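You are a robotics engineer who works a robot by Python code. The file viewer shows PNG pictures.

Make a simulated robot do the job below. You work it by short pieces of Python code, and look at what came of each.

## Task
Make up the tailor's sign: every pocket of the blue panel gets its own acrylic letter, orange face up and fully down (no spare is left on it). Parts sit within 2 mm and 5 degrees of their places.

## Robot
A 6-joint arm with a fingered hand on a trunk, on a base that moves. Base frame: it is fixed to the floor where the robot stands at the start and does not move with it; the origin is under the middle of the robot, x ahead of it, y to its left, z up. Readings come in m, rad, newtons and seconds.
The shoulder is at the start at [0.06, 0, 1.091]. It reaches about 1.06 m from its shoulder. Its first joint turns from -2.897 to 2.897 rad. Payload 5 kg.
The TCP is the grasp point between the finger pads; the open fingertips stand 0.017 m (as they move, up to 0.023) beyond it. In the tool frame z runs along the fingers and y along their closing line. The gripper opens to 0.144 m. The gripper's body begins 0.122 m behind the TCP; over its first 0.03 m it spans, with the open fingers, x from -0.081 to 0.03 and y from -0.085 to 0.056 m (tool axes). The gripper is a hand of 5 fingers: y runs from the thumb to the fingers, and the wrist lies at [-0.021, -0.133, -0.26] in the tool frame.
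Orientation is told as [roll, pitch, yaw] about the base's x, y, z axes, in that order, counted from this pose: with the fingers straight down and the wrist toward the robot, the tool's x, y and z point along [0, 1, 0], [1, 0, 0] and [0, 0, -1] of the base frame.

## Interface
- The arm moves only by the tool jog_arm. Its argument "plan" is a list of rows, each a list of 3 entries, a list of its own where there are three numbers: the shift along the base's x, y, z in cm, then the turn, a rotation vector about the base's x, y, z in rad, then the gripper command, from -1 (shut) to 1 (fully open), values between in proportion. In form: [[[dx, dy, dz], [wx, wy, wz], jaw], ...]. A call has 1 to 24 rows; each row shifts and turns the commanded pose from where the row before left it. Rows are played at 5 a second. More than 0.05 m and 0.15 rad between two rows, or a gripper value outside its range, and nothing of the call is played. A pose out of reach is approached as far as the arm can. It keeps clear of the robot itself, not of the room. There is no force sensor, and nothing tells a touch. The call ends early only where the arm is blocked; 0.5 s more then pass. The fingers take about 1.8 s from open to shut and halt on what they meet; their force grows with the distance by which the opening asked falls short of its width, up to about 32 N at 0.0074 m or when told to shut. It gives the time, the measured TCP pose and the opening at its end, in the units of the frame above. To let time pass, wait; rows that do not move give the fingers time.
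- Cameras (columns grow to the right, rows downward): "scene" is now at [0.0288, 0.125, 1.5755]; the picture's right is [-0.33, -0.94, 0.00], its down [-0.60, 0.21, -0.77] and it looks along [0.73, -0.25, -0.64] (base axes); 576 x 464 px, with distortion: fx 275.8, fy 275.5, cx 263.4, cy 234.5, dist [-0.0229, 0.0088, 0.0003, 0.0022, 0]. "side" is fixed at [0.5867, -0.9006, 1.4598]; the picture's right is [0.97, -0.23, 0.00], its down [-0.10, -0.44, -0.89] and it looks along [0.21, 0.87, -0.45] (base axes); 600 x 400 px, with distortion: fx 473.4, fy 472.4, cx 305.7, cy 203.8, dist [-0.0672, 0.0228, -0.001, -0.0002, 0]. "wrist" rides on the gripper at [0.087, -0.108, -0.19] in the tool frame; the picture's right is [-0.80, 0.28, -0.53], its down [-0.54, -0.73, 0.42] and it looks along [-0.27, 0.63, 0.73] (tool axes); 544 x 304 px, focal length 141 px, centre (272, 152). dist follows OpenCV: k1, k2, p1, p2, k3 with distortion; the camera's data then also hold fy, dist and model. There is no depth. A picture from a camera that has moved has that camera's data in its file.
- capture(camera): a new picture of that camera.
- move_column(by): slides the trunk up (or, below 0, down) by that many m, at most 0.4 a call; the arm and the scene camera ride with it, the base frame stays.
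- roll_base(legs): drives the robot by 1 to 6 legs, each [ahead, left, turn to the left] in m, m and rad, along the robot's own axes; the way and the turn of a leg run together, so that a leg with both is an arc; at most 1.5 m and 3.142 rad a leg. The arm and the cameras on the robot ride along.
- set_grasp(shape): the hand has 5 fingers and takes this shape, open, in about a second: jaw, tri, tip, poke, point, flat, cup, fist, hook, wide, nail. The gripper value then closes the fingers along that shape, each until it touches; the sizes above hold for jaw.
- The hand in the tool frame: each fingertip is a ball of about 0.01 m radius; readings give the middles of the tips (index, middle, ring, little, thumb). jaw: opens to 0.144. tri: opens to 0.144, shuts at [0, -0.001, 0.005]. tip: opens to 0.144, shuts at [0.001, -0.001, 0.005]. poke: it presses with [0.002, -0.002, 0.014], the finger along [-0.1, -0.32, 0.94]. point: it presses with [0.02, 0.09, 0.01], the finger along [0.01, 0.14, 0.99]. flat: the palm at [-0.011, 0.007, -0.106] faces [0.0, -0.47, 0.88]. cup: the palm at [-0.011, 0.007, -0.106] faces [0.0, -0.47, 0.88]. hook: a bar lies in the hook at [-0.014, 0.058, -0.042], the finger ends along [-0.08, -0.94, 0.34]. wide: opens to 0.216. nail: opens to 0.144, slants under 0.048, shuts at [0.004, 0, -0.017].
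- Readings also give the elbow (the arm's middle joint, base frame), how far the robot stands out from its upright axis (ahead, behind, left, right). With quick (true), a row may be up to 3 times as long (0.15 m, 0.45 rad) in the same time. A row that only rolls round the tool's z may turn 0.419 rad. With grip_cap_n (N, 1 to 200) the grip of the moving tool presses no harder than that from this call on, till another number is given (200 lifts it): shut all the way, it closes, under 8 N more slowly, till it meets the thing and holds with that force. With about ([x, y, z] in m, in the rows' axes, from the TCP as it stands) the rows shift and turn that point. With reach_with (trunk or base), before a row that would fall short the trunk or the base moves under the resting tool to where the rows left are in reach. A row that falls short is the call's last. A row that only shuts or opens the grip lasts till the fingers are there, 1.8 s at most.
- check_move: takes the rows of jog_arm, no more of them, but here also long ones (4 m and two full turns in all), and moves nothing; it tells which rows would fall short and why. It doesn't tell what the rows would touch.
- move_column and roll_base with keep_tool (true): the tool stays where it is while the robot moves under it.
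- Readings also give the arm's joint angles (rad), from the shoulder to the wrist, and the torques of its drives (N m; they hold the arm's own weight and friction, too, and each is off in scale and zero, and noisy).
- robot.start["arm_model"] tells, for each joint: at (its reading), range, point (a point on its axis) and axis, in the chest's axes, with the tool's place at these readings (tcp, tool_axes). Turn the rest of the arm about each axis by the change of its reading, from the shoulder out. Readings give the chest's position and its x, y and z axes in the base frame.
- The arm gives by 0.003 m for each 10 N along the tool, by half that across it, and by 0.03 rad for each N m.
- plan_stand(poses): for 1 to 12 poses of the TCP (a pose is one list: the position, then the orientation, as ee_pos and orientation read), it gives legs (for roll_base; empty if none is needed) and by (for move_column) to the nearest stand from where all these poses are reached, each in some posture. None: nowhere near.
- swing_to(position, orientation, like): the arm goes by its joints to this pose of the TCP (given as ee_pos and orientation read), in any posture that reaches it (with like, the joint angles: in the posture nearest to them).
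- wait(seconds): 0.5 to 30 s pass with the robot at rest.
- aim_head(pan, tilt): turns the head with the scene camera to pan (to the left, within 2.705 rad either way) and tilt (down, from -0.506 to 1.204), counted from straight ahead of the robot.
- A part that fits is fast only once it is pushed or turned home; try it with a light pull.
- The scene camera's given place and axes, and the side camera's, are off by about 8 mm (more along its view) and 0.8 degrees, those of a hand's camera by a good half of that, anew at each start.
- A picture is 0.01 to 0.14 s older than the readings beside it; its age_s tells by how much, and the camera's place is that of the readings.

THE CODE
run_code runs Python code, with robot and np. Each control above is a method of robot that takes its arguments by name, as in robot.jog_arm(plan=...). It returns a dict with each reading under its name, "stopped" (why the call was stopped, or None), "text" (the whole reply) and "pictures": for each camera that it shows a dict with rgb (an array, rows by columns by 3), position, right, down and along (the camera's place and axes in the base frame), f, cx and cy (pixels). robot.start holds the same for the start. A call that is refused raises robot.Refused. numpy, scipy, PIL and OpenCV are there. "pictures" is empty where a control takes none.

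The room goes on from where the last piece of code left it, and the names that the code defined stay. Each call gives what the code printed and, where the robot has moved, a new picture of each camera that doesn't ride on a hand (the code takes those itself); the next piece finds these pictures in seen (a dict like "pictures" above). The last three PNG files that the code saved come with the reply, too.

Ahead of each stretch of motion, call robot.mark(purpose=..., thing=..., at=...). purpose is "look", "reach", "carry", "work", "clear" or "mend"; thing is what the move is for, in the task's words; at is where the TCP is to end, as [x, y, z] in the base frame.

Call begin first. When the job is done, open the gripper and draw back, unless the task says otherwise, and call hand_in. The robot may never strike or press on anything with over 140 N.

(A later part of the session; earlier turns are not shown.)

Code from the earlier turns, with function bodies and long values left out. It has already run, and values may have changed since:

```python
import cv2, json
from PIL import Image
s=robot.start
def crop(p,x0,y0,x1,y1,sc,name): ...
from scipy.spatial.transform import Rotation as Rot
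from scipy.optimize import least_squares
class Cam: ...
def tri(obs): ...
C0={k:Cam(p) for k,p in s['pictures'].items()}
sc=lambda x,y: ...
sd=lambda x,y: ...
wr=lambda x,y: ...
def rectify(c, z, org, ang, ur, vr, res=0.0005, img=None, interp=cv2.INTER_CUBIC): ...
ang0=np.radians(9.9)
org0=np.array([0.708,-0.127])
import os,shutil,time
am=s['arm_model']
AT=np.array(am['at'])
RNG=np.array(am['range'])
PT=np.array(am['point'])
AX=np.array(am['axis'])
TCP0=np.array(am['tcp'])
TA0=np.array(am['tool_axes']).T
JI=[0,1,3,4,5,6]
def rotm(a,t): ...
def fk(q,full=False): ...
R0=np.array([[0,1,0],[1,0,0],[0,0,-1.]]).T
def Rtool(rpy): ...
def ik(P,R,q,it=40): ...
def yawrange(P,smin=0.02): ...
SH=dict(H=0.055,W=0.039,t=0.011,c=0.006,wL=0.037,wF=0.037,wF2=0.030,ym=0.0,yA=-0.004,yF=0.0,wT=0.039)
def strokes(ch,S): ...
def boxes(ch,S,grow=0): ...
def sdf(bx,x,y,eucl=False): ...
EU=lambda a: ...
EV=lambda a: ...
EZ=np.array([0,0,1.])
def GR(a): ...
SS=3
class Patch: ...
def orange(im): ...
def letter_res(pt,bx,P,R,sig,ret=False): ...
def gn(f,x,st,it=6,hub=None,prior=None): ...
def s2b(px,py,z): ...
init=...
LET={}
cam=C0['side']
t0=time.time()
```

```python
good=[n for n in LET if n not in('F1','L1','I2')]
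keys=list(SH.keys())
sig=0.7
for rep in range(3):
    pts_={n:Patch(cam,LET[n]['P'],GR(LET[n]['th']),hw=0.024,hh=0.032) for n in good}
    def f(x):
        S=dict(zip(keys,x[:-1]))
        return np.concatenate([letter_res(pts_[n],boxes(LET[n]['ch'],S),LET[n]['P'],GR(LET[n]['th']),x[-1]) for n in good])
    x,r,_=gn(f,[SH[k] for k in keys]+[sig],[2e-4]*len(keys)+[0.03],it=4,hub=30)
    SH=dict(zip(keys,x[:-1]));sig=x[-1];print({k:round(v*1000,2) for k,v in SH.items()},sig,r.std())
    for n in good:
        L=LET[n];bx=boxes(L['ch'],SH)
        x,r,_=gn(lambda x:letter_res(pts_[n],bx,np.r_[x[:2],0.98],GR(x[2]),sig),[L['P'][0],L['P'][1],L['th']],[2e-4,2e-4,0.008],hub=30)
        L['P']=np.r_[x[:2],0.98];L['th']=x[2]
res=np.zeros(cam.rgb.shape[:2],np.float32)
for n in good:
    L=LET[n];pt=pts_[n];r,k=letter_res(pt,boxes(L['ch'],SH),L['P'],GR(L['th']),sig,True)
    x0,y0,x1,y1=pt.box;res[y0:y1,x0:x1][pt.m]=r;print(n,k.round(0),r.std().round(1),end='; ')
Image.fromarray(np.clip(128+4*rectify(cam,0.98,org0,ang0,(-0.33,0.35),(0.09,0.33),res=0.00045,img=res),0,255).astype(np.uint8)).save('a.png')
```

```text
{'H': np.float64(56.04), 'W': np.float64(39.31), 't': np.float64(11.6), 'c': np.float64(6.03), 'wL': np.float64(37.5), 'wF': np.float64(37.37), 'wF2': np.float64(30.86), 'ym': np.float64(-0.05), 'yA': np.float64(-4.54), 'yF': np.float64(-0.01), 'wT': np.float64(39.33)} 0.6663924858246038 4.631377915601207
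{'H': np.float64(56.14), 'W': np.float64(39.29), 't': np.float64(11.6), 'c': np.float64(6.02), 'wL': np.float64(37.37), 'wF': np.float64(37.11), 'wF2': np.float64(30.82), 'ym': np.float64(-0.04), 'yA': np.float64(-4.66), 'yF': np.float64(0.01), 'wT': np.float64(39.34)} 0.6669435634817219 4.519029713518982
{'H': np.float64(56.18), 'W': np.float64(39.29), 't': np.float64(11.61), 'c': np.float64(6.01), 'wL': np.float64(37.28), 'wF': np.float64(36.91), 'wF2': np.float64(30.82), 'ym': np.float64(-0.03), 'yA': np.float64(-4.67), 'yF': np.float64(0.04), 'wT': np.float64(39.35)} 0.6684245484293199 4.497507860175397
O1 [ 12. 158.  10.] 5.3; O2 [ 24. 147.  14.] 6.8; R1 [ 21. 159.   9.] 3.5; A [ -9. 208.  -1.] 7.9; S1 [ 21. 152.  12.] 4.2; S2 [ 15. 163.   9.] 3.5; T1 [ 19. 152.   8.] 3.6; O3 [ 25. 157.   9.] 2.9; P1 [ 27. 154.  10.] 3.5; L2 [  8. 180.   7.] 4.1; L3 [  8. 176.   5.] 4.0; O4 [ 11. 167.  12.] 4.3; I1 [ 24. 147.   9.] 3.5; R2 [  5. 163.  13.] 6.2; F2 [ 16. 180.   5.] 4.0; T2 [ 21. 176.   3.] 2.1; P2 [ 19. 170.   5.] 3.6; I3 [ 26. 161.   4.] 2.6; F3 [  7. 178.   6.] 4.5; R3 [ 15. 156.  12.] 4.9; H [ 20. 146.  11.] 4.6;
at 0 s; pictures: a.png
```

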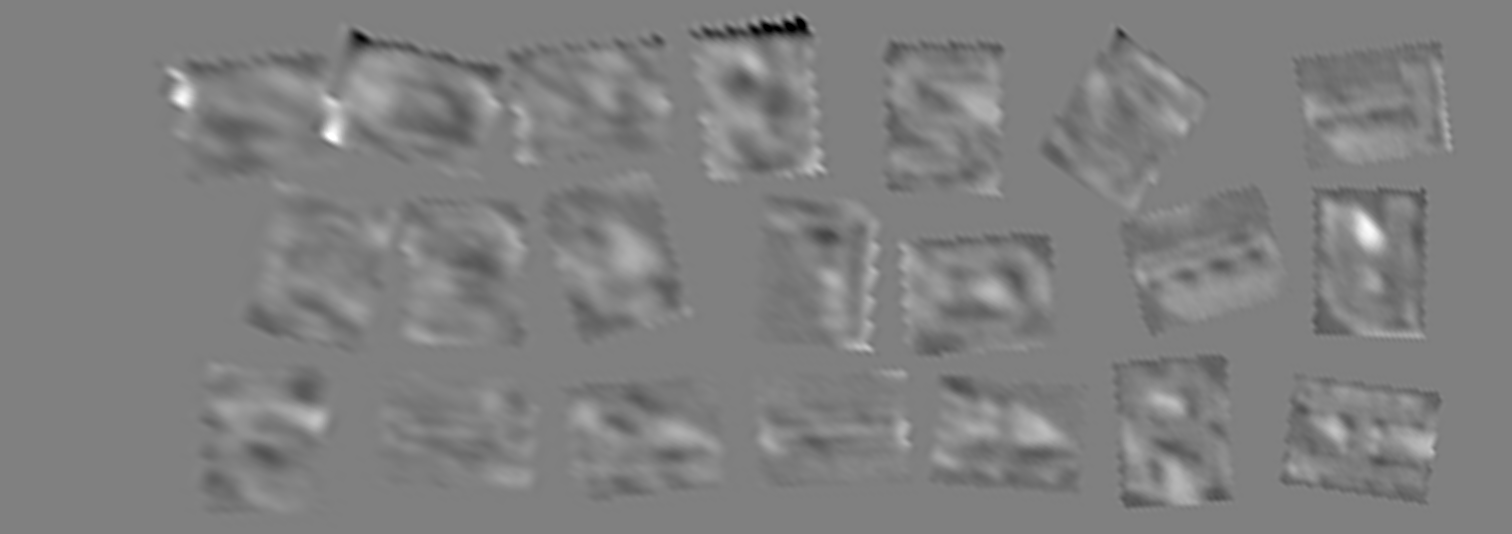

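```python
SH=dict(H=0.056,W=0.0392,t=0.0113,c=0.006,wL=0.037,wF=0.037,wF2=0.0307,ym=0.0,yA=-0.0046,yF=0.0,wT=0.0392)
def luma(im): return im@np.array([0.299,0.587,0.114],np.float32)
def pocket_res(pt,bx,P,R,dep,sig,ret=False):
    ds=[sdf(bx,*pt.loc(P,R,-dep*a)) for a in(0,0.5,1)]
    c0=pt.cov(ds[0]);c1=pt.cov(np.maximum(np.maximum(ds[0],ds[1]),ds[2]))
    m=pt.m
    A=np.stack([pt.down(c1,sig)[m],pt.down(c1,sig*2.2)[m],pt.down(c0-c1,sig)[m],np.ones(m.sum(),np.float32)],1).astype(float)
    y=luma(pt.img)[m];k=np.linalg.solve(A.T@A+1e-6*np.eye(4),A.T@y)
    return (y-A@k,k) if ret else y-A@k
pin=[('T',275,668),('A',385,668),('I',465,668),('L',532,668),('O',636,668),('R',738,668),('S',898,668),('H',1003,668),('O',1108,668),('P',1215,668),
('F',280,826),('I',357,826),('R',433,826),('S',535,826),('T',643,826),('F',796,826),('L',895,826),('O',998,826),('O',1104,826),('R',1208,826)]
POK=[];grow=0.001;dep=0.004;zp=0.966
def hwid(ch): return {'I':SH['t'],'L':SH['wL'],'F':SH['wF']}.get(ch,SH['W'])/2
for ch,px,py in pin:
    P=s2b(px,py,0.98);P=cam.onz(cam.proj(P),zp);th=ang0
    for sg in(1.3,0.5):
        pt=Patch(cam,P,GR(th),hw=hwid(ch)+0.007,hh=0.036);bx=boxes(ch,SH,grow)
        x,r,_=gn(lambda x:pocket_res(pt,bx,np.r_[x[:2],zp],GR(th),dep,sg),[P[0],P[1]],[2e-4,2e-4],hub=40)
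        P=np.r_[x[:2],zp]
    POK.append(dict(ch=ch,P=P,th=th))
sg=0.5
for rep in range(3):
    pp=[Patch(cam,K['P'],GR(K['th']),hw=hwid(K['ch'])+0.007,hh=0.036) for K in POK]
    def f(x): return np.concatenate([pocket_res(pt,boxes(K['ch'],{**SH,'H':x[3],'W':x[4],'wT':x[4]},x[0]),K['P'],GR(K['th']),x[1],x[2]) for pt,K in zip(pp,POK)])
    x,r,_=gn(f,[grow,dep,sg,SH['H'],SH['W']],[1e-4,2e-4,0.03,2e-4,2e-4],it=4,hub=30);grow,dep,sg=x[:3];print(x,r.std())
    for pt,K in zip(pp,POK):
        bx=boxes(K['ch'],SH,grow)
        x,r,_=gn(lambda x:pocket_res(pt,bx,np.r_[x[:2],zp],GR(x[2]),dep,sg),[*K['P'][:2],K['th']],[2e-4,2e-4,0.008],hub=30)
        K['P']=np.r_[x[:2],zp];K['th']=x[2]
res=np.zeros(cam.rgb.shape[:2],np.float32)
for pt,K in zip(pp,POK):
    r,k=pocket_res(pt,boxes(K['ch'],SH,grow),K['P'],GR(K['th']),dep,sg,True)
    x0,y0,x1,y1=pt.box;res[y0:y1,x0:x1][pt.m]=r
    print(K['ch'],(((K['P']-np.r_[org0,zp])@GR(ang0))[:2]*1000).round(1),round(np.degrees(K['th']),1),k.round(0),r.std().round(1))
Image.fromarray(np.clip(128+4*rectify(cam,zp,org0,ang0,(-0.3,0.32),(-0.1,0.1),res=0.00045,img=res),0,255).astype(np.uint8)).save('a.png')
```

```text
[3.28388911e-04 4.18187240e-03 5.80422748e-01 5.64859314e-02
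 3.93990243e-02] 10.882849129839528
[4.21405935e-04 4.53186548e-03 5.53599871e-01 5.64588963e-02
 3.94709401e-02] 9.90112797928127
[5.05539716e-04 4.80057670e-03 5.36902995e-01 5.64824895e-02
 3.95215015e-02] 9.31008469715334
T [-250.2   44.2] 9.0 [147. -27. -40.  60.] 7.1
A [-196.3   44.4] 8.7 [150. -15. -39.  61.] 8.6
I [-156.5   44.6] 8.3 [136. -11. -41.  64.] 7.5
L [-118.   44.] 9.6 [148. -28. -44.  67.] 9.2
O [-65.8  44.5] 11.4 [177. -51. -32.  68.] 10.3
R [-12.1  45. ] 9.9 [138.  10. -42.  65.] 10.3
S [70.3 45. ] 10.7 [153. -15. -37.  71.] 9.3
H [124.1  45.3] 9.8 [147.   1. -48.  71.] 10.9
O [178.1  45.5] 9.8 [191. -47. -37.  72.] 9.7
P [231.9  45.8] 9.5 [173. -27. -44.  76.] 8.7
F [-247.9  -37. ] 9.6 [130.   7. -47.  61.] 10.7
I [-210.4  -37.5] 11.6 [125.  -3. -46.  64.] 9.5
R [-170.6  -36.7] 8.9 [162. -28. -38.  63.] 10.3
S [-116.6  -36.7] 9.9 [160. -27. -29.  63.] 9.8
T [-62.5 -36.1] 9.7 [178. -51. -27.  62.] 8.3
F [ 18.2 -36. ] 10.0 [130.   3. -47.  71.] 9.8
L [ 68.8 -36.5] 9.4 [152. -15. -49.  76.] 8.4
O [121.1 -35.8] 10.1 [178. -48. -43.  79.] 10.7
O [175.  -35.7] 9.8 [186. -42. -41.  75.] 11.2
R [229.  -35.3] 9.8 [173. -24. -45.  77.] 10.6
at 0 s; pictures: a.png
```

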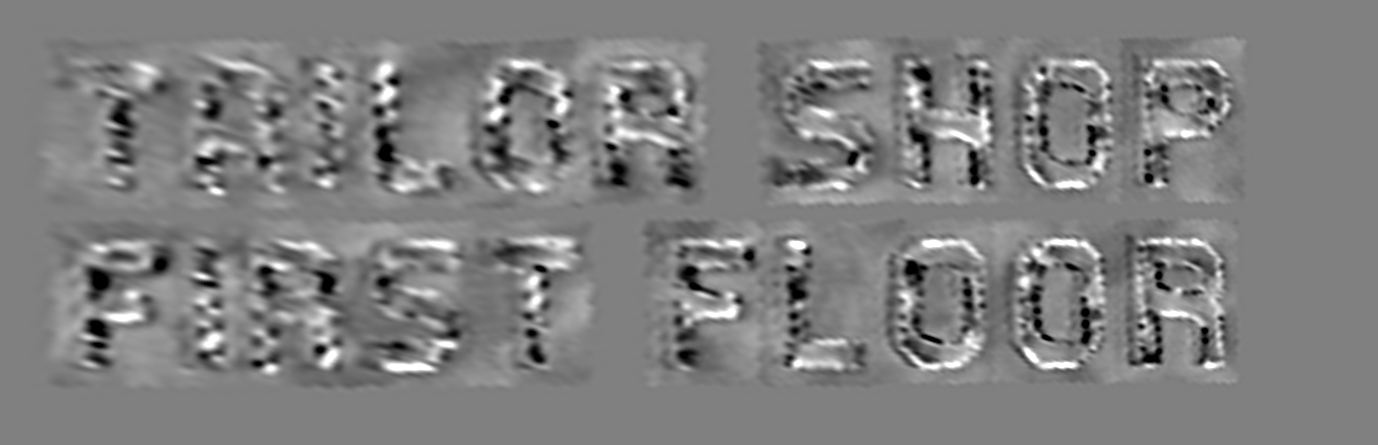

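```python
robot.mark(purpose='reach',thing='first acrylic letter',at=[0.82,0.02,1.05])
r=robot.set_grasp(shape='tip'); print(r['text'])
ps={n:robot.capture(camera=n)['pictures'][n] for n in('side','scene','wrist')}
crop(ps['side'],0,0,230,160,6,'a.png')
crop(ps['wrist'],180,80,420,270,5,'b.png')
print('floor pts',[C0['scene'].onz(np.array(p,float),0.0).round(2) for p in((213,408),(333,343),(337,342),(175,440),(160,362))])
for z in(0.2,0.3,0.4): print(z,[C0['wrist'].onz(wr(*p),z).round(2) for p in((320,588),(400,630),(418,690),(240,592),(130,625))], C0['side'].onz(np.array([60.,391]),z).round(2))
```

```text
t: 0.9
ee_pos: [0.4972, -0.2064, 1.2462]
orientation: [0.0, -0.001, -0.001]
finger_gap: 0.14
shape: tip
fingertips: [[0.0, 0.0758, 0.0059], [-0.0133, -0.0053, -0.0611], [-0.0349, -0.0101, -0.0757], [-0.0522, -0.0124, -0.0803], [0.0002, -0.0832, 0.0035]]
joint angles: [0.641, -0.19, 0.0, 1.707, 0.042, 1.314, -1.093]
joint torques: [-0.72, -12.06, -1.53, -16.62, 1.56, -1.17, 0.18]
elbow: [0.0365, 0.0185, 1.4467]
trunk travel left (down, up): [-0.5, 0.09]
robot x, y, heading: [-0.0011, 0.0002, -0.002]
stands out: [0.587, 0.319, 0.319, 0.319]
chest position: [0.0001, -0.0008, 1.0913]
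chest axes: [[1.0, 0.0, -0.0003], [0.0, 1.0, 0.0001], [0.0003, -0.0001, 1.0]]
head pan, tilt: [-0.335, 0.689]
floor pts [array([0.6, 0.2, 0. ]), array([ 0.71, -0.56,  0.  ]), array([ 0.71, -0.59,  0.  ]), array([0.52, 0.4 , 0.  ]), array([0.93, 0.44, 0.  ])]
0.2 [array([0.32, 0.07, 0.2 ]), array([ 0.29, -0.13,  0.2 ]), array([ 0.21, -0.24,  0.2 ]), array([0.27, 0.19, 0.2 ]), array([0.18, 0.28, 0.2 ])] [0.04 0.35 0.2 ]
0.3 [array([0.32, 0.05, 0.3 ]), array([ 0.3 , -0.13,  0.3 ]), array([ 0.22, -0.23,  0.3 ]), array([0.28, 0.16, 0.3 ]), array([0.19, 0.25, 0.3 ])] [0.08 0.25 0.3 ]
0.4 [array([0.33, 0.04, 0.4 ]), array([ 0.31, -0.13,  0.4 ]), array([ 0.24, -0.22,  0.4 ]), array([0.29, 0.14, 0.4 ]), array([0.21, 0.22, 0.4 ])] [0.13 0.15 0.4 ]
at 1 s; pictures: scene, side, a.png, b.png
```

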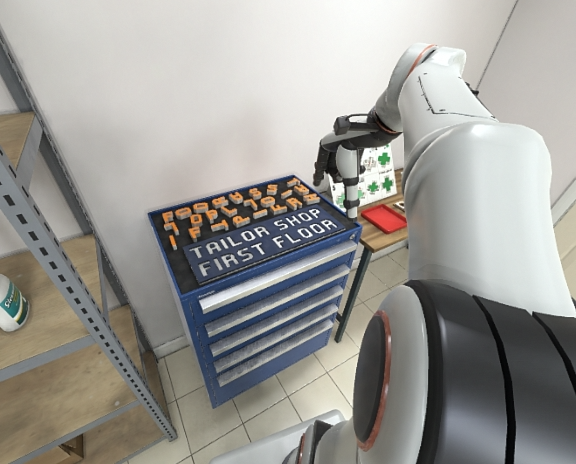

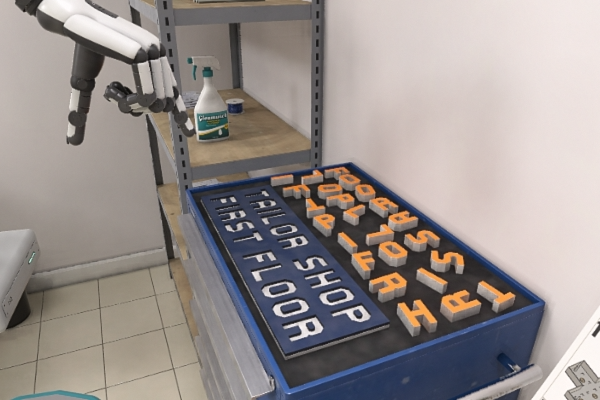

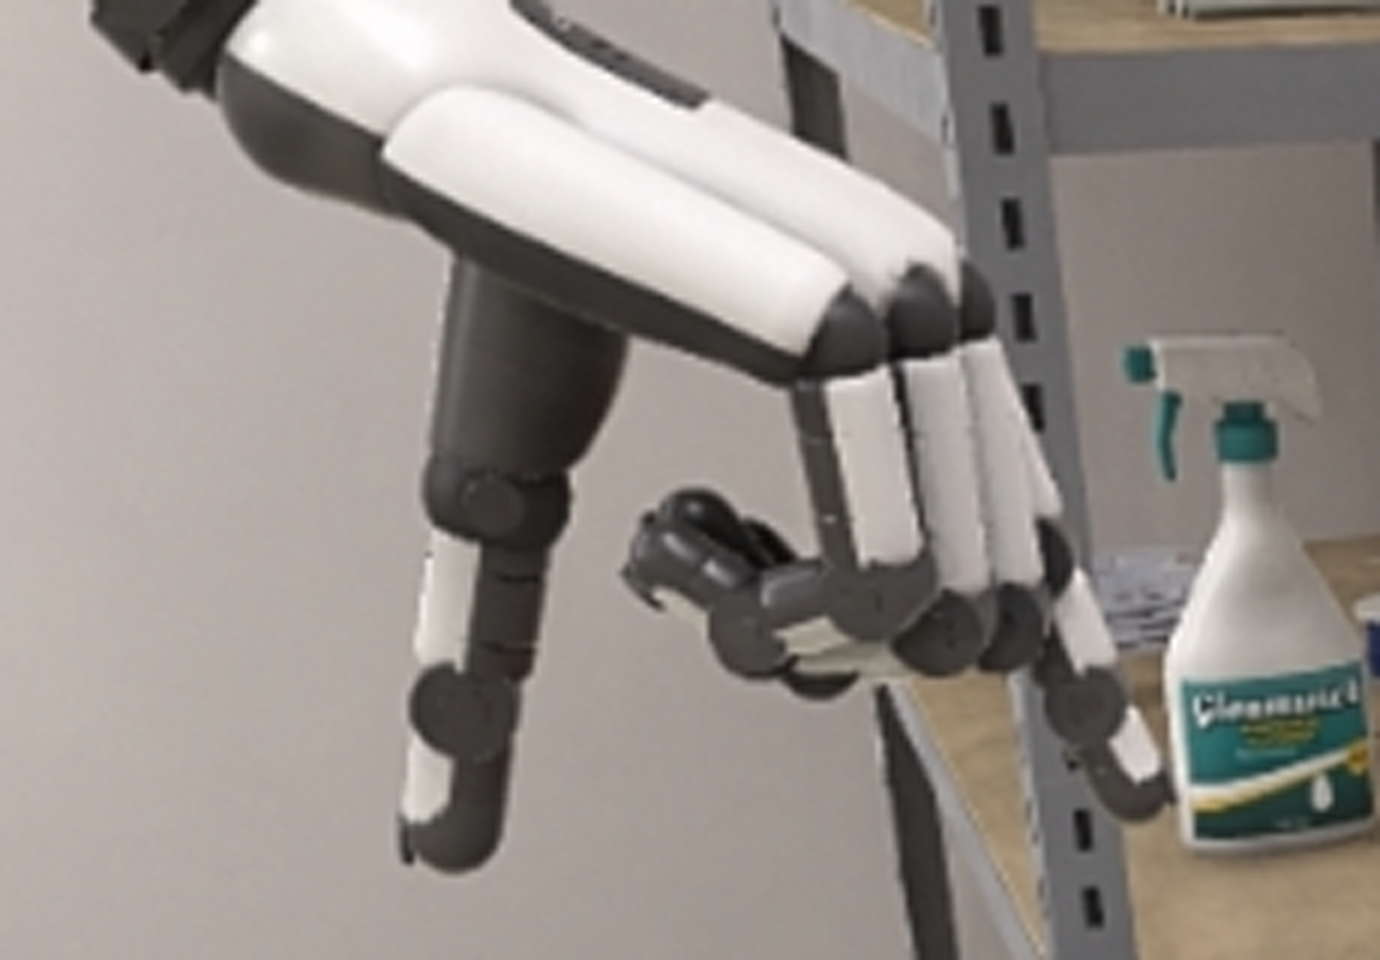

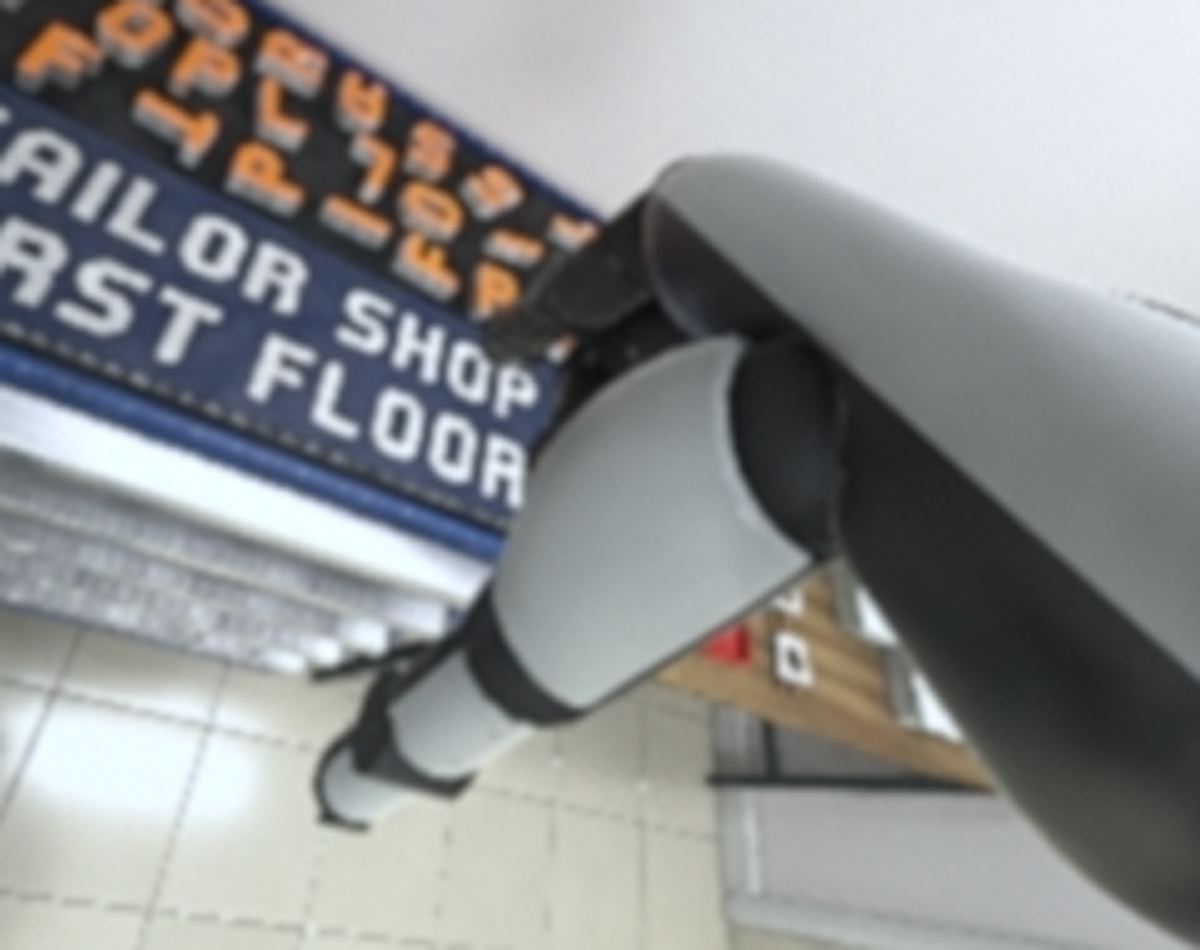

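```python
VIEWS=[dict(kind=n,cam=C0[n],rd=s) for n in('side','scene','wrist')]
toS=lambda P:((np.asarray(P)-np.r_[org0,0])@GR(ang0))
for a,b in [((1107,440),(300,722)),((345,745),(24,197)),((1134,326),(352,725)),((228,682),(50,120))]:
    P,e=tri([(C0['scene'],sc(*a)),(C0['side'],sd(*b))]);print(toS(P).round(3),e)
crop(s['pictures']['scene'],170,215,380,425,5,'a.png')
def yr(u,v,us,vs,dz=-0.115): return yawrange(np.array([v-vs,-(u-us),dz]),0.015)
for n in('T1','S2','S1','A','R1','O2','O1','R2','I1','L3','F3','H'):
    u,v,_=toS(LET[n]['P']);print(n,round(u,3),round(v,3),round(np.degrees(LET[n]['th']-ang0)),yr(u,v,0.04,-0.52),yr(u,v,0.02,-0.51),yr(u,v,0.04,-0.51,-0.16))
```

```text
[ 0.285 -0.126  0.909] [array([-3.3, -3.6]), array([-8.9,  8.7])]
[-0.287 -0.142  0.927] [array([-0.1, -0.1]), array([-0.1,  0.1])]
[ 0.333 -0.104  0.965] [array([-0. , -0.1]), array([-0.1,  0.1])]
[-0.334 -0.106  0.97 ] [array([0.3, 0.5]), array([ 0.4, -0.5])]
T1 0.288 0.283 -83 [-95, 40] [-100, 40] [-105, 50]
S2 0.176 0.275 -35 [-105, 65] [-110, 65] [-110, 70]
S1 0.094 0.277 0 [-100, 75] [-105, 75] [-110, 80]
A 0.011 0.284 186 [-90, 80] [-100, 80] [-100, 85]
R1 -0.064 0.285 95 [-85, 80] [-90, 85] [-90, 90]
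O2 -0.143 0.282 76 [-70, 80] [-80, 85] [-80, 90]
O1 -0.214 0.277 96 [-60, 80] [-70, 85] [-65, 90]
R2 0.286 0.212 180 [-125, 70] [-130, 70] [-135, 75]
I1 0.212 0.213 106 [-130, 85] [-135, 85] [-140, 90]
L3 0.038 0.208 176 [-125, 110] [-135, 110] [-135, 115]
F3 0.124 0.134 85 [-170, 110] [-180, 105] [-230, 110]
H 0.282 0.133 82 [-165, 95] [-165, 90] [-175, 95]
at 1 s; pictures: a.png
```

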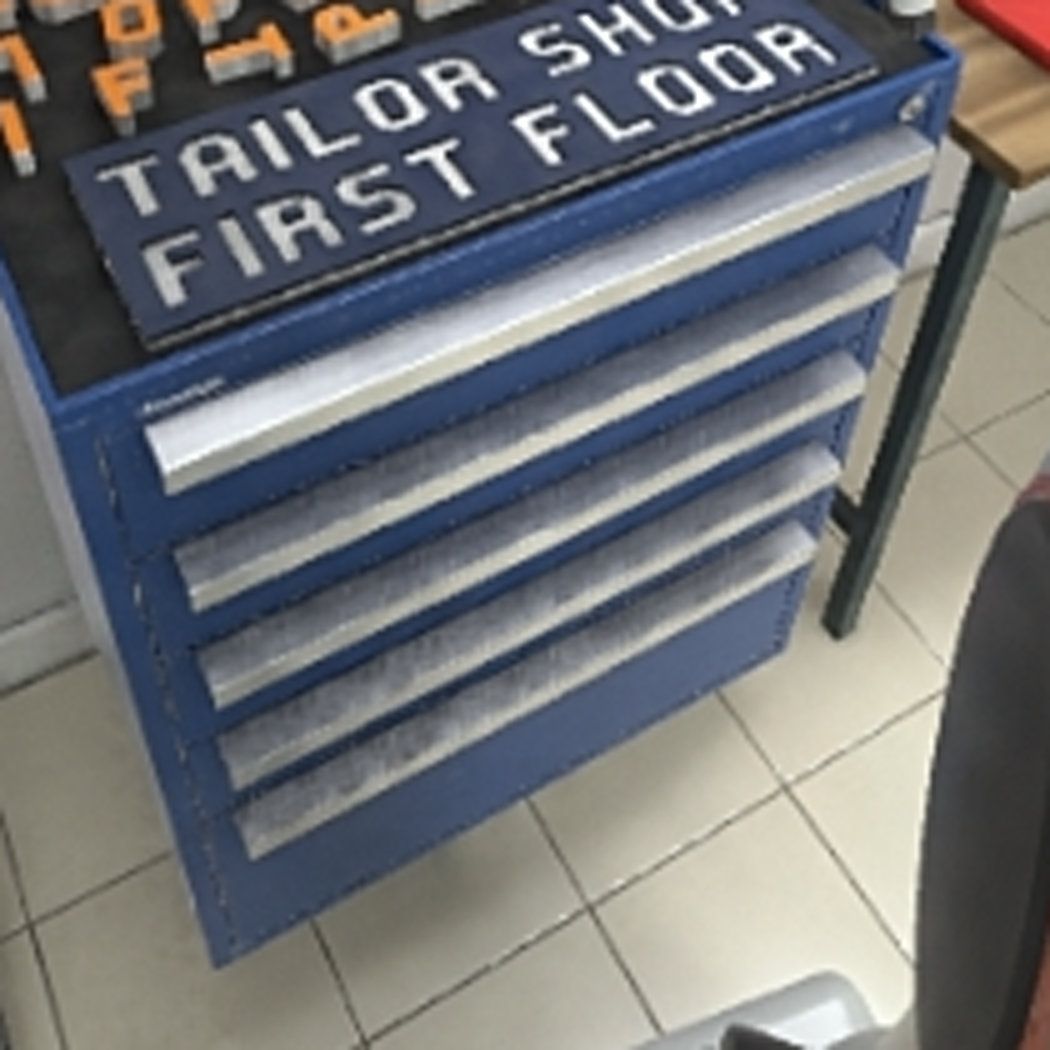

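```python
tgt=np.r_[org0,0]+0.02*EU(ang0)-0.51*EV(ang0)
x0,y0,h0=r['robot x, y, heading'];th=ang0-h0
d=tgt[:2]-[x0,y0];d=np.array([[np.cos(h0),np.sin(h0)],[-np.sin(h0),np.cos(h0)]])@d
V=np.array([[np.sin(th),-(1-np.cos(th))],[1-np.cos(th),np.sin(th)]])/th
leg=np.linalg.solve(V,d);print(tgt,leg,th)
robot.mark(purpose='reach',thing='acrylic letters on the cabinet',at=[0.73,-0.35,1.246])
r=robot.roll_base(legs=[[float(leg[0]),float(leg[1]),float(th)]]);print(r['text'])
ps={n:robot.capture(camera=n)['pictures'][n] for n in('side','scene','wrist')}
crop(ps['wrist'],0,0,544,304,2.5,'a.png')
```

```text
[ 0.20903283 -0.23438603  0.        ] [ 0.18960054 -0.2519741 ] 0.17478759594743865
t: 3.1
ee_pos: [0.731, -0.3456, 1.2467]
orientation: [0.001, 0.003, 0.173]
finger_gap: 0.14
shape: tip
fingertips: [[0.0, 0.0758, 0.0059], [-0.0136, -0.0049, -0.067], [-0.0356, -0.0096, -0.0787], [-0.052, -0.011, -0.0872], [0.0002, -0.0832, 0.0035]]
joint angles: [0.641, -0.188, 0.0, 1.705, 0.042, 1.316, -1.094]
joint torques: [-1.16, -13.06, -1.89, -16.56, 1.5, -1.22, 0.27]
elbow: [0.2382, -0.2054, 1.4464]
trunk travel left (down, up): [-0.5, 0.09]
robot x, y, heading: [0.2038, -0.2295, 0.172]
stands out: [0.587, 0.319, 0.319, 0.319]
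chest position: [0.2061, -0.2292, 1.0915]
chest axes: [[0.985, 0.1727, -0.0002], [-0.1727, 0.985, -0.0002], [0.0002, 0.0002, 1.0]]
head pan, tilt: [-0.335, 0.689]
at 3 s; pictures: scene, side, a.png
```

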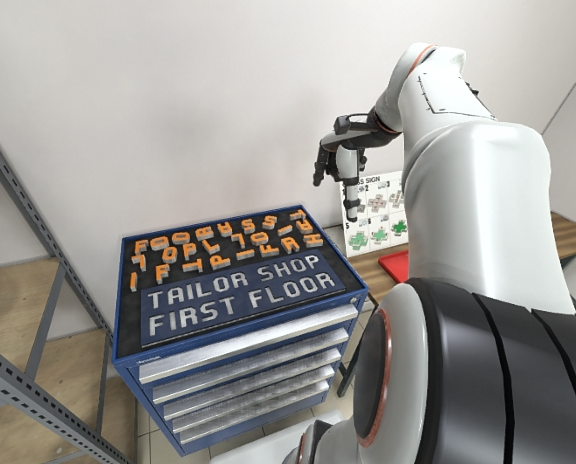

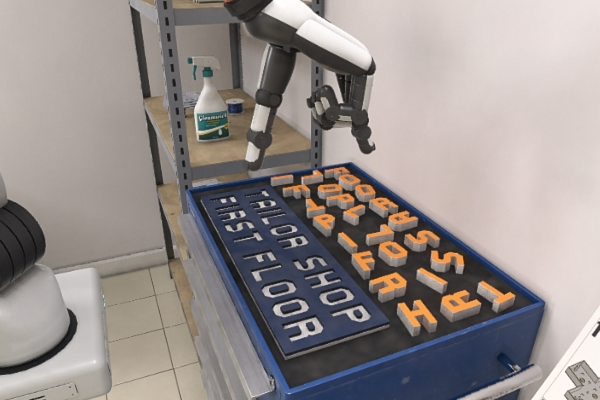

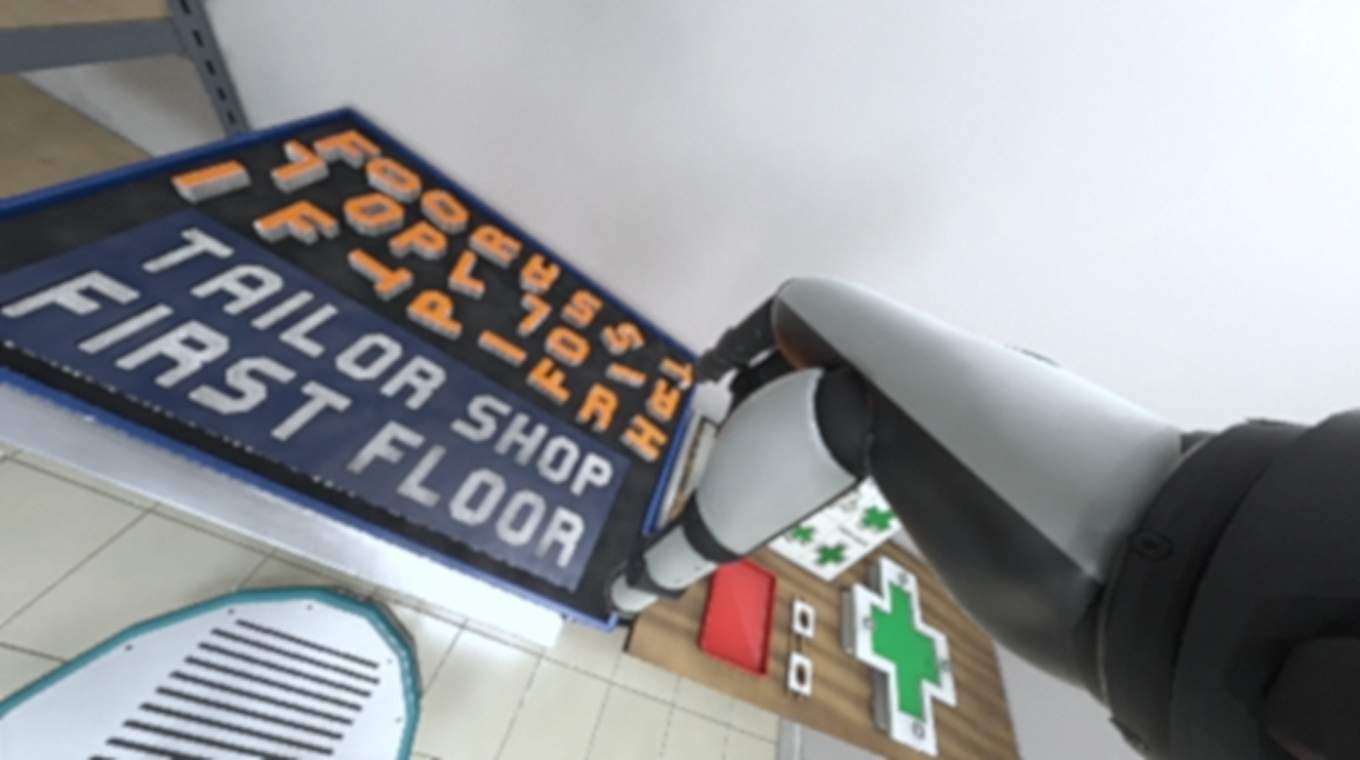

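```python
VIEWS+= [dict(kind=n,cam=Cam(ps[n]),rd=r) for n in('scene','wrist')]
ROWS=['TAILOR SHOP','FIRST FLOOR']
PN=['T_1','A_1','I_1','L_1','O_1a','R_1','S_1','H_1','O_1b','P_1','F_2a','I_2','R_2a','S_2','T_2','F_2b','L_2','O_2a','O_2b','R_2b']
M=dict(px=0,py=0,pth=ang0+0.002,zp=0.966,g=0.0147,sp=0.0285,rp=0.0812,grow=0.0007,dep=0.005,zt=0.98,H=0.056,W=0.0392,t=0.0112,wL=0.036,wF2=0.0305,c=0.006,yA=-0.0046)
pc=np.r_[org0,0]+EU(ang0)*-0.009+EV(ang0)*0.0043;M['px'],M['py']=pc[:2]
for n,L in LET.items(): M[n+'.x'],M[n+'.y'],M[n+'.th']=L['P'][0],L['P'][1],L['th']
for k in('side','scene','wrist'):
    for i in range(6): M[f'{k}.{i}']=0.
    M[k+'.sl']=0.6;M[k+'.sc']=0.7
M['wrist.sl']=0.8;M['wrist.sc']=0.9
for i,v in enumerate(VIEWS):
    v['id']=i
    for j in range(6): M[f'v{i}.{j}']=0.
def shp(M): return dict(H=M['H'],W=M['W'],t=M['t'],c=M['c'],wL=M['wL'],wF=M['wL'],wF2=M['wF2'],ym=0.,yA=M['yA'],yF=0.,wT=M['W'])
def gw(ch,M): return {'I':M['t'],'L':M['wL'],'F':M['wL']}.get(ch,M['W'])
def pok_uv(M):
    out=[]
    for ri,row in enumerate(ROWS):
        x=0;us=[]
        for ch in row:
            if ch==' ': x+=M['sp'];continue
            us.append(x+gw(ch,M)/2);x+=gw(ch,M)+M['g']
        out+=[(u-(x-M['g'])/2,M['rp']*(0.5-ri)) for u in us]
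    return dict(zip(PN,out))
def objpose(n,M):
    if n in PN:
        u,v=pok_uv(M)[n];R=GR(M['pth']);return np.array([M['px'],M['py'],M['zp']])+R@[u,v,0],R
    return np.array([M[n+'.x'],M[n+'.y'],M['zt']]),GR(M[n+'.th'])
def vcam(v,M):
    c=v['cam'].adj([M[f"{v['kind']}.{i}"] for i in range(6)])
    return c.adj([M[f"v{v['id']}.{i}"] for i in range(6)]) if v['kind']!='side' else c
def objres(pt,n,P,R,M,kind):
    if n in PN: return pocket_res(pt,boxes(n[0],shp(M),M['grow']),P,R,M['dep'],M[kind+'.sl'])
    return letter_res(pt,boxes(n[0],shp(M)),P,R,M[kind+'.sc'])
def stepof(k):
    if k.endswith('.sl') or k.endswith('.sc'): return 0.03
    if k.endswith('th'): return 0.004
    if k[-2:] in('.3','.4','.5'): return 0.001
    return 1.5e-4
def prior(k):
    a=k.split('.')
    if len(a)==2 and a[1].isdigit():
        j=int(a[1])
        if a[0][0]=='v': return (0,0.0007 if j<3 else 0.002)
        f=0.6 if a[0]=='wrist' else 1
        return (0,f*(0.008 if j<3 else 0.012))
    return None
def mkpatch(c,n,P,R,M):
    mg=0.006 if n in PN else 0.0045
    return Patch(c,P,R,hw=gw(n[0],M)/2+mg,hh=M['H']/2+mg)
def ba(M,views,free,shape=(),it=3,blur=1.0,verbose=True,thr=None):
    free=list(free)+list(shape);ix={k:i for i,k in enumerate(free)}
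    for _ in range(it):
        Hh=np.zeros((len(free),)*2);g=np.zeros(len(free));stat={}
        Mb=dict(M)
        for k in Mb:
            if k.endswith('.sl') or k.endswith('.sc'): Mb[k]*=blur
        for v in views:
            c=vcam(v,M);kind=v['kind'];st=[]
            ck=[k for k in [f'{kind}.{i}' for i in range(6)]+[f"v{v['id']}.{i}" for i in range(6)] if k in ix]
            cc={k:vcam(v,{**M,k:M[k]+1e-6}) for k in ck}
            for n in v['objs']:
                P,R=objpose(n,M);pt=mkpatch(c,n,P,R,M)
                if not pt.ok: continue
                if v.get('mask') is not None:
                    x0,y0,x1,y1=pt.box
                    if (v['mask'][y0:y1,x0:x1]&pt.m).any(): continue
                r0=objres(pt,n,P,R,Mb,kind);sd_=r0.std();st.append((n,sd_))
                if thr and sd_>thr: continue
                J6=[]
                for j in range(6):
                    e=np.eye(3)[j%3]
                    J6.append((objres(pt,n,P+e*2e-4,R,Mb,kind)-r0)/2e-4 if j<3 else (objres(pt,n,P,Rot.from_rotvec(e*0.008).as_matrix()@R,Mb,kind)-r0)/0.008)
                J6=np.array(J6).T;cols={}
                ok_=[k for k in(['px','py','pth','zp','g','sp','rp','W','t','wL'] if n in PN else [n+'.x',n+'.y',n+'.th','zt']) if k in ix]
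                for k in ok_:
                    P2,R2=objpose(n,{**M,k:M[k]+1e-6});w=R2@R.T
                    cols[k]=J6@(np.r_[P2-P,w[2,1],w[0,2],w[1,0]]/1e-6)
                for k in ck:
                    w=c.R@cc[k].R.T;P2=c.pos+w@(P-cc[k].pos)
                    cols[k]=J6@(np.r_[P2-P,w[2,1],w[0,2],w[1,0]]/1e-6)
                for k in shape:
                    if '.' in k and k!=kind+('.sl' if n in PN else '.sc'): continue
                    if k in('grow','dep') and n not in PN: continue
                    if (k=='wL' and n[0] not in'LF') or(k=='wF2' and n[0]!='F') or(k=='yA' and n[0]!='A'): continue
                    cols[k]=cols.get(k,0)+(objres(pt,n,P,R,{**Mb,k:Mb[k]+stepof(k)},kind)-r0)/stepof(k)
                if not cols: continue
                J=np.array(list(cols.values())).T;I=[ix[k] for k in cols]
                w=1/(1+(r0/(3*sd_+1))**2)/((sd_+1)*4)**2
                Hh[np.ix_(I,I)]+=J.T@(J*w[:,None]);g[I]+=J.T@(r0*w)
            stat[v['id']]=st
        for k,i in ix.items():
            p=prior(k)
            if p: Hh[i,i]+=1/p[1]**2;g[i]+=(M[k]-p[0])/p[1]**2
            else: Hh[i,i]+=1/(stepof(k)*200)**2
        C=np.linalg.inv(Hh);dx=-C@g
        for k,i in ix.items(): M[k]+=dx[i]
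        if verbose: print('step',np.abs(dx/[stepof(k) for k in free]).max().round(1),{i:(len(x),round(float(np.median([b for a,b in x])),1)) for i,x in stat.items() if x})
    return {k:np.sqrt(C[i,i]) for k,i in ix.items()},stat
def outline(ch,M,grow=0):
    xs=np.arange(-0.03,0.03,2e-4);ys=np.arange(-0.036,0.036,2e-4);X,Y=np.meshgrid(xs,ys)
    m=(sdf(boxes(ch,shp(M),grow),X,Y)<0).astype(np.uint8)
    cs,_=cv2.findContours(m,cv2.RETR_LIST,cv2.CHAIN_APPROX_NONE)
    return [np.c_[xs[c[:,0,0]],ys[c[:,0,1]],np.zeros(len(c))] for c in[cv2.approxPolyDP(c,1.5,True) for c in cs]]
def overlay(c,items,box,scl,name=None):
    x0,y0,x1,y1=box;im=cv2.resize(c.rgb[y0:y1,x0:x1],None,fx=scl,fy=scl,interpolation=cv2.INTER_CUBIC).copy()
    for ch,P,R,gr,col in items:
        if ((P-c.pos)@c.R)[2]<0.06: continue
        for o in outline(ch,M,gr):
            uv=(c.proj(P+o@R.T)-[x0,y0]+.5)*scl-.5
            cv2.polylines(im,[np.round(uv*8).astype(np.int32)],True,col,1,cv2.LINE_AA,3)
    if name: Image.fromarray(im).save(name)
    return im
allobj=lambda:[(n[0],*objpose(n,M),M['grow'] if n in PN else 0,(255,0,0) if n in PN else(0,255,0)) for n in PN+list(LET)]
overlay(vcam(VIEWS[3],M),allobj(),(110,195,370,365),5,'a.png');overlay(vcam(VIEWS[4],M),allobj(),(0,30,300,260),4.5,'b.png')
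```

```text
at 3 s; pictures: a.png, b.png
```

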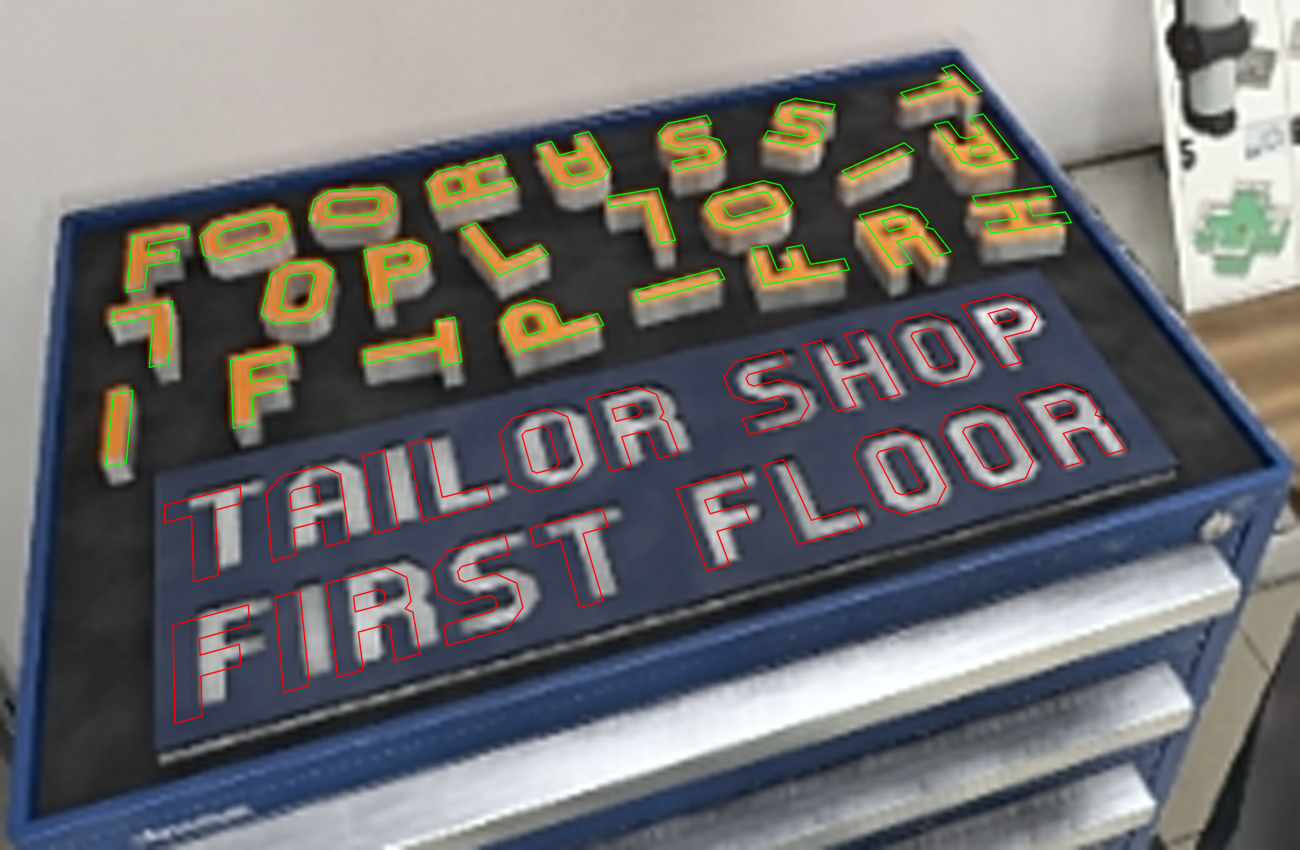

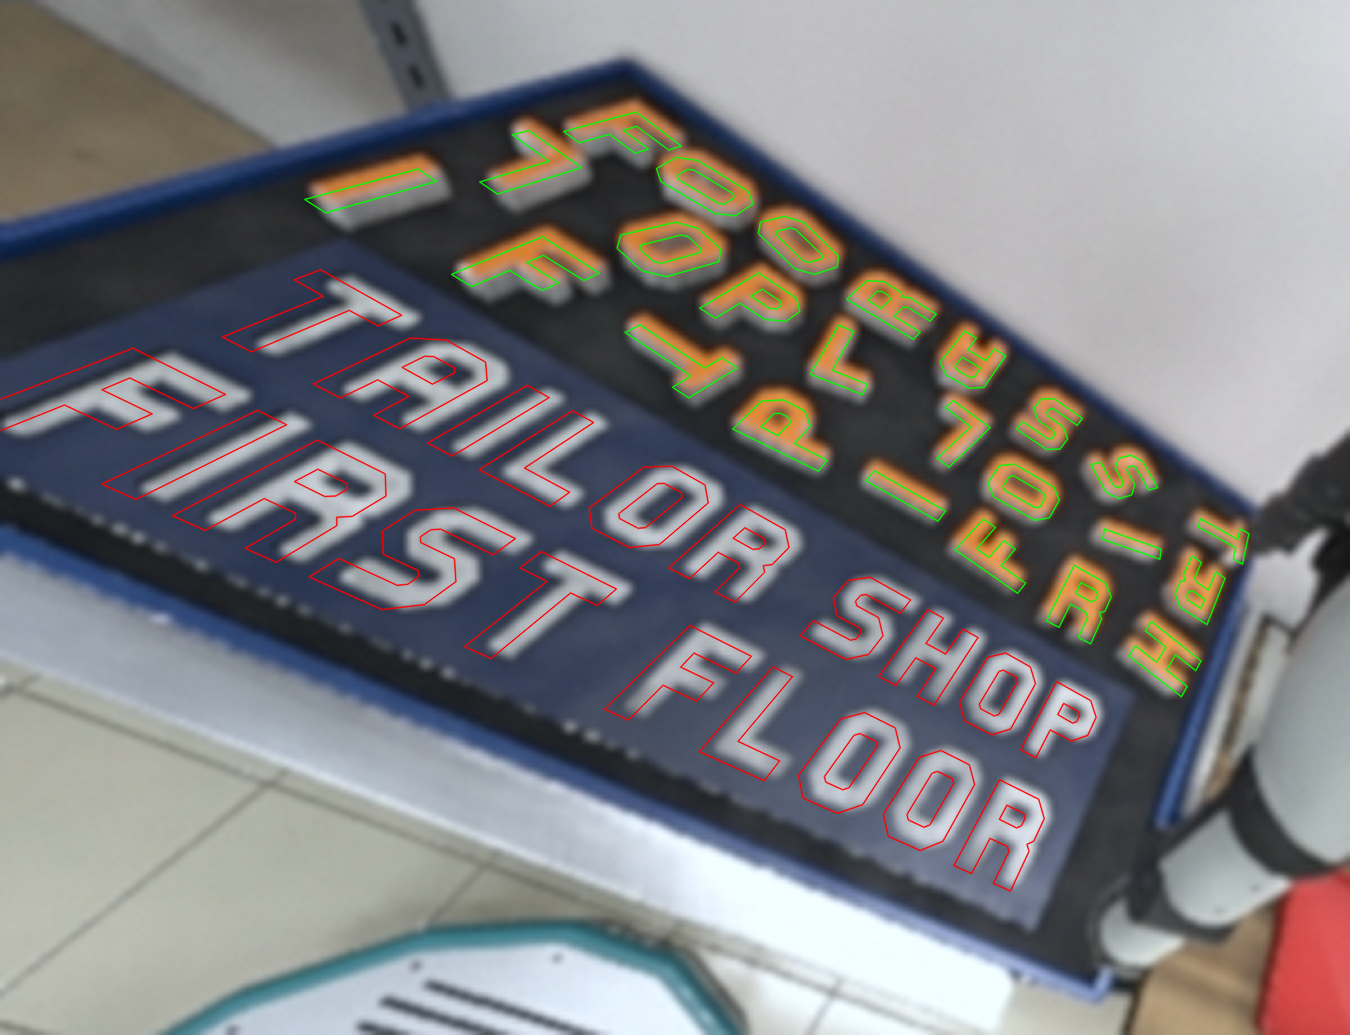

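```python
def coarse_obs(v,M,rad=8):
    c=vcam(v,M);out=[];im=c.rgb.astype(np.float32)
    F={True:luma(im),False:orange(im)}
    for n in v['objs']:
        P,R=objpose(n,M);pt=mkpatch(c,n,P,R,M)
        if not pt.ok: continue
        x0,y0,x1,y1=pt.box;bx=boxes(n[0],shp(M),M['grow'] if n in PN else 0)
        D=sdf(bx,*pt.loc(P,R))
        if n in PN: D=np.maximum(D,sdf(bx,*pt.loc(P,R,-M['dep'])))
        T=pt.down(pt.cov(D),1.0)
        Fi=cv2.copyMakeBorder(F[n in PN],rad,rad,rad,rad,cv2.BORDER_REPLICATE)[y0:y1+2*rad,x0:x1+2*rad]
        cc=cv2.matchTemplate(Fi,T.astype(np.float32),cv2.TM_CCOEFF_NORMED,mask=pt.m.astype(np.float32))
        cc=np.nan_to_num(cc);j,i=np.unravel_index(cc.argmax(),cc.shape)
        if cc.max()<0.7 or min(i,j)==0 or max(i,j)==2*rad: continue
        dx=0.5*(cc[j,i-1]-cc[j,i+1])/(cc[j,i-1]-2*cc[j,i]+cc[j,i+1]);dy=0.5*(cc[j-1,i]-cc[j+1,i])/(cc[j-1,i]-2*cc[j,i]+cc[j+1,i])
        out.append((n,c.proj(P)+[i-rad+dx,j-rad+dy]))
    return out
def pointba(M,views,free,rad=8):
    obs=[(v,coarse_obs(v,M,rad)) for v in views]
    st=np.array([stepof(k) for k in free]);x0=np.array([M[k] for k in free])
    def f(x):
        m={**M,**dict(zip(free,x0+x*st))};o=[];uv=pok_uv(m);Rp=GR(m['pth']);pc=np.array([m['px'],m['py'],m['zp']])
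        for v,ob in obs:
            if not ob: continue
            P=np.array([pc+Rp@[*uv[n],0] if n in PN else [m[n+'.x'],m[n+'.y'],m['zt']] for n,_ in ob])
            o.append(((vcam(v,m).proj(P)-np.array([u for _,u in ob]))/0.4).ravel())
        o.append([(m[k]-prior(k)[0])/prior(k)[1] if prior(k) else xx/300 for k,xx in zip(free,x)])
        return np.concatenate(o)
    q=least_squares(f,np.zeros(len(free)),loss='soft_l1',max_nfev=15)
    M.update(dict(zip(free,x0+q.x*st)));print('pointba',[len(o) for v,o in obs],np.median(np.abs(q.fun)).round(2))
ALL=PN+list(LET)
for v in VIEWS: v['objs']=list(ALL)
VIEWS[0]['objs']=[n for n in ALL if n not in('F1','L1','I2')]
VIEWS[2]['objs']=[n for n in ALL if n not in('T1','R2','H','R3','I1','P_1','R_2b','O_1b','F3','S2')]
VIEWS[4]['objs']=[n for n in ALL if n not in('T1','R2')]
camk=[f'{k}.{i}' for k in('side','scene','wrist') for i in range(6)]
vk=lambda vs:[f"v{v['id']}.{i}" for v in vs if v['kind']!='side' for i in range(6)]
pank=['px','py','pth','zp','zt']
t0=time.time()
for rad in(9,4):
    pointba(M,VIEWS,camk+vk(VIEWS)+pank+['g','sp','rp']+[n+a for n in LET for a in('.x','.y')],rad)
print({k:round(M[k],4) for k in camk+pank+['g','sp','rp']},time.time()-t0)
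overlay(vcam(VIEWS[3],M),allobj(),(110,195,370,365),5,'a.png');overlay(vcam(VIEWS[4],M),allobj(),(0,30,300,260),4.5,'b.png');overlay(vcam(VIEWS[0],M),allobj(),(190,155,530,360),4,'c.png');
```

```text
pointba [39, 44, 34, 44, 41] 0.12
pointba [40, 44, 34, 44, 41] 0.09
{'side.0': np.float64(-0.0009), 'side.1': np.float64(0.0003), 'side.2': np.float64(0.0047), 'side.3': np.float64(0.001), 'side.4': np.float64(0.004), 'side.5': np.float64(-0.0018), 'scene.0': np.float64(-0.0007), 'scene.1': np.float64(-0.0023), 'scene.2': np.float64(-0.0035), 'scene.3': np.float64(0.0021), 'scene.4': np.float64(-0.0017), 'scene.5': np.float64(-0.0109), 'wrist.0': np.float64(0.0009), 'wrist.1': np.float64(0.0017), 'wrist.2': np.float64(0.0006), 'wrist.3': np.float64(-0.0023), 'wrist.4': np.float64(-0.0028), 'wrist.5': np.float64(-0.0004), 'px': np.float64(0.7128), 'py': np.float64(-0.125), 'pth': np.float64(0.1736), 'zp': np.float64(0.9709), 'zt': np.float64(0.9787), 'g': np.float64(0.0139), 'sp': np.float64(0.0278), 'rp': np.float64(0.0801)} 7.417078733444214
at 3 s; pictures: a.png, b.png, c.png
```

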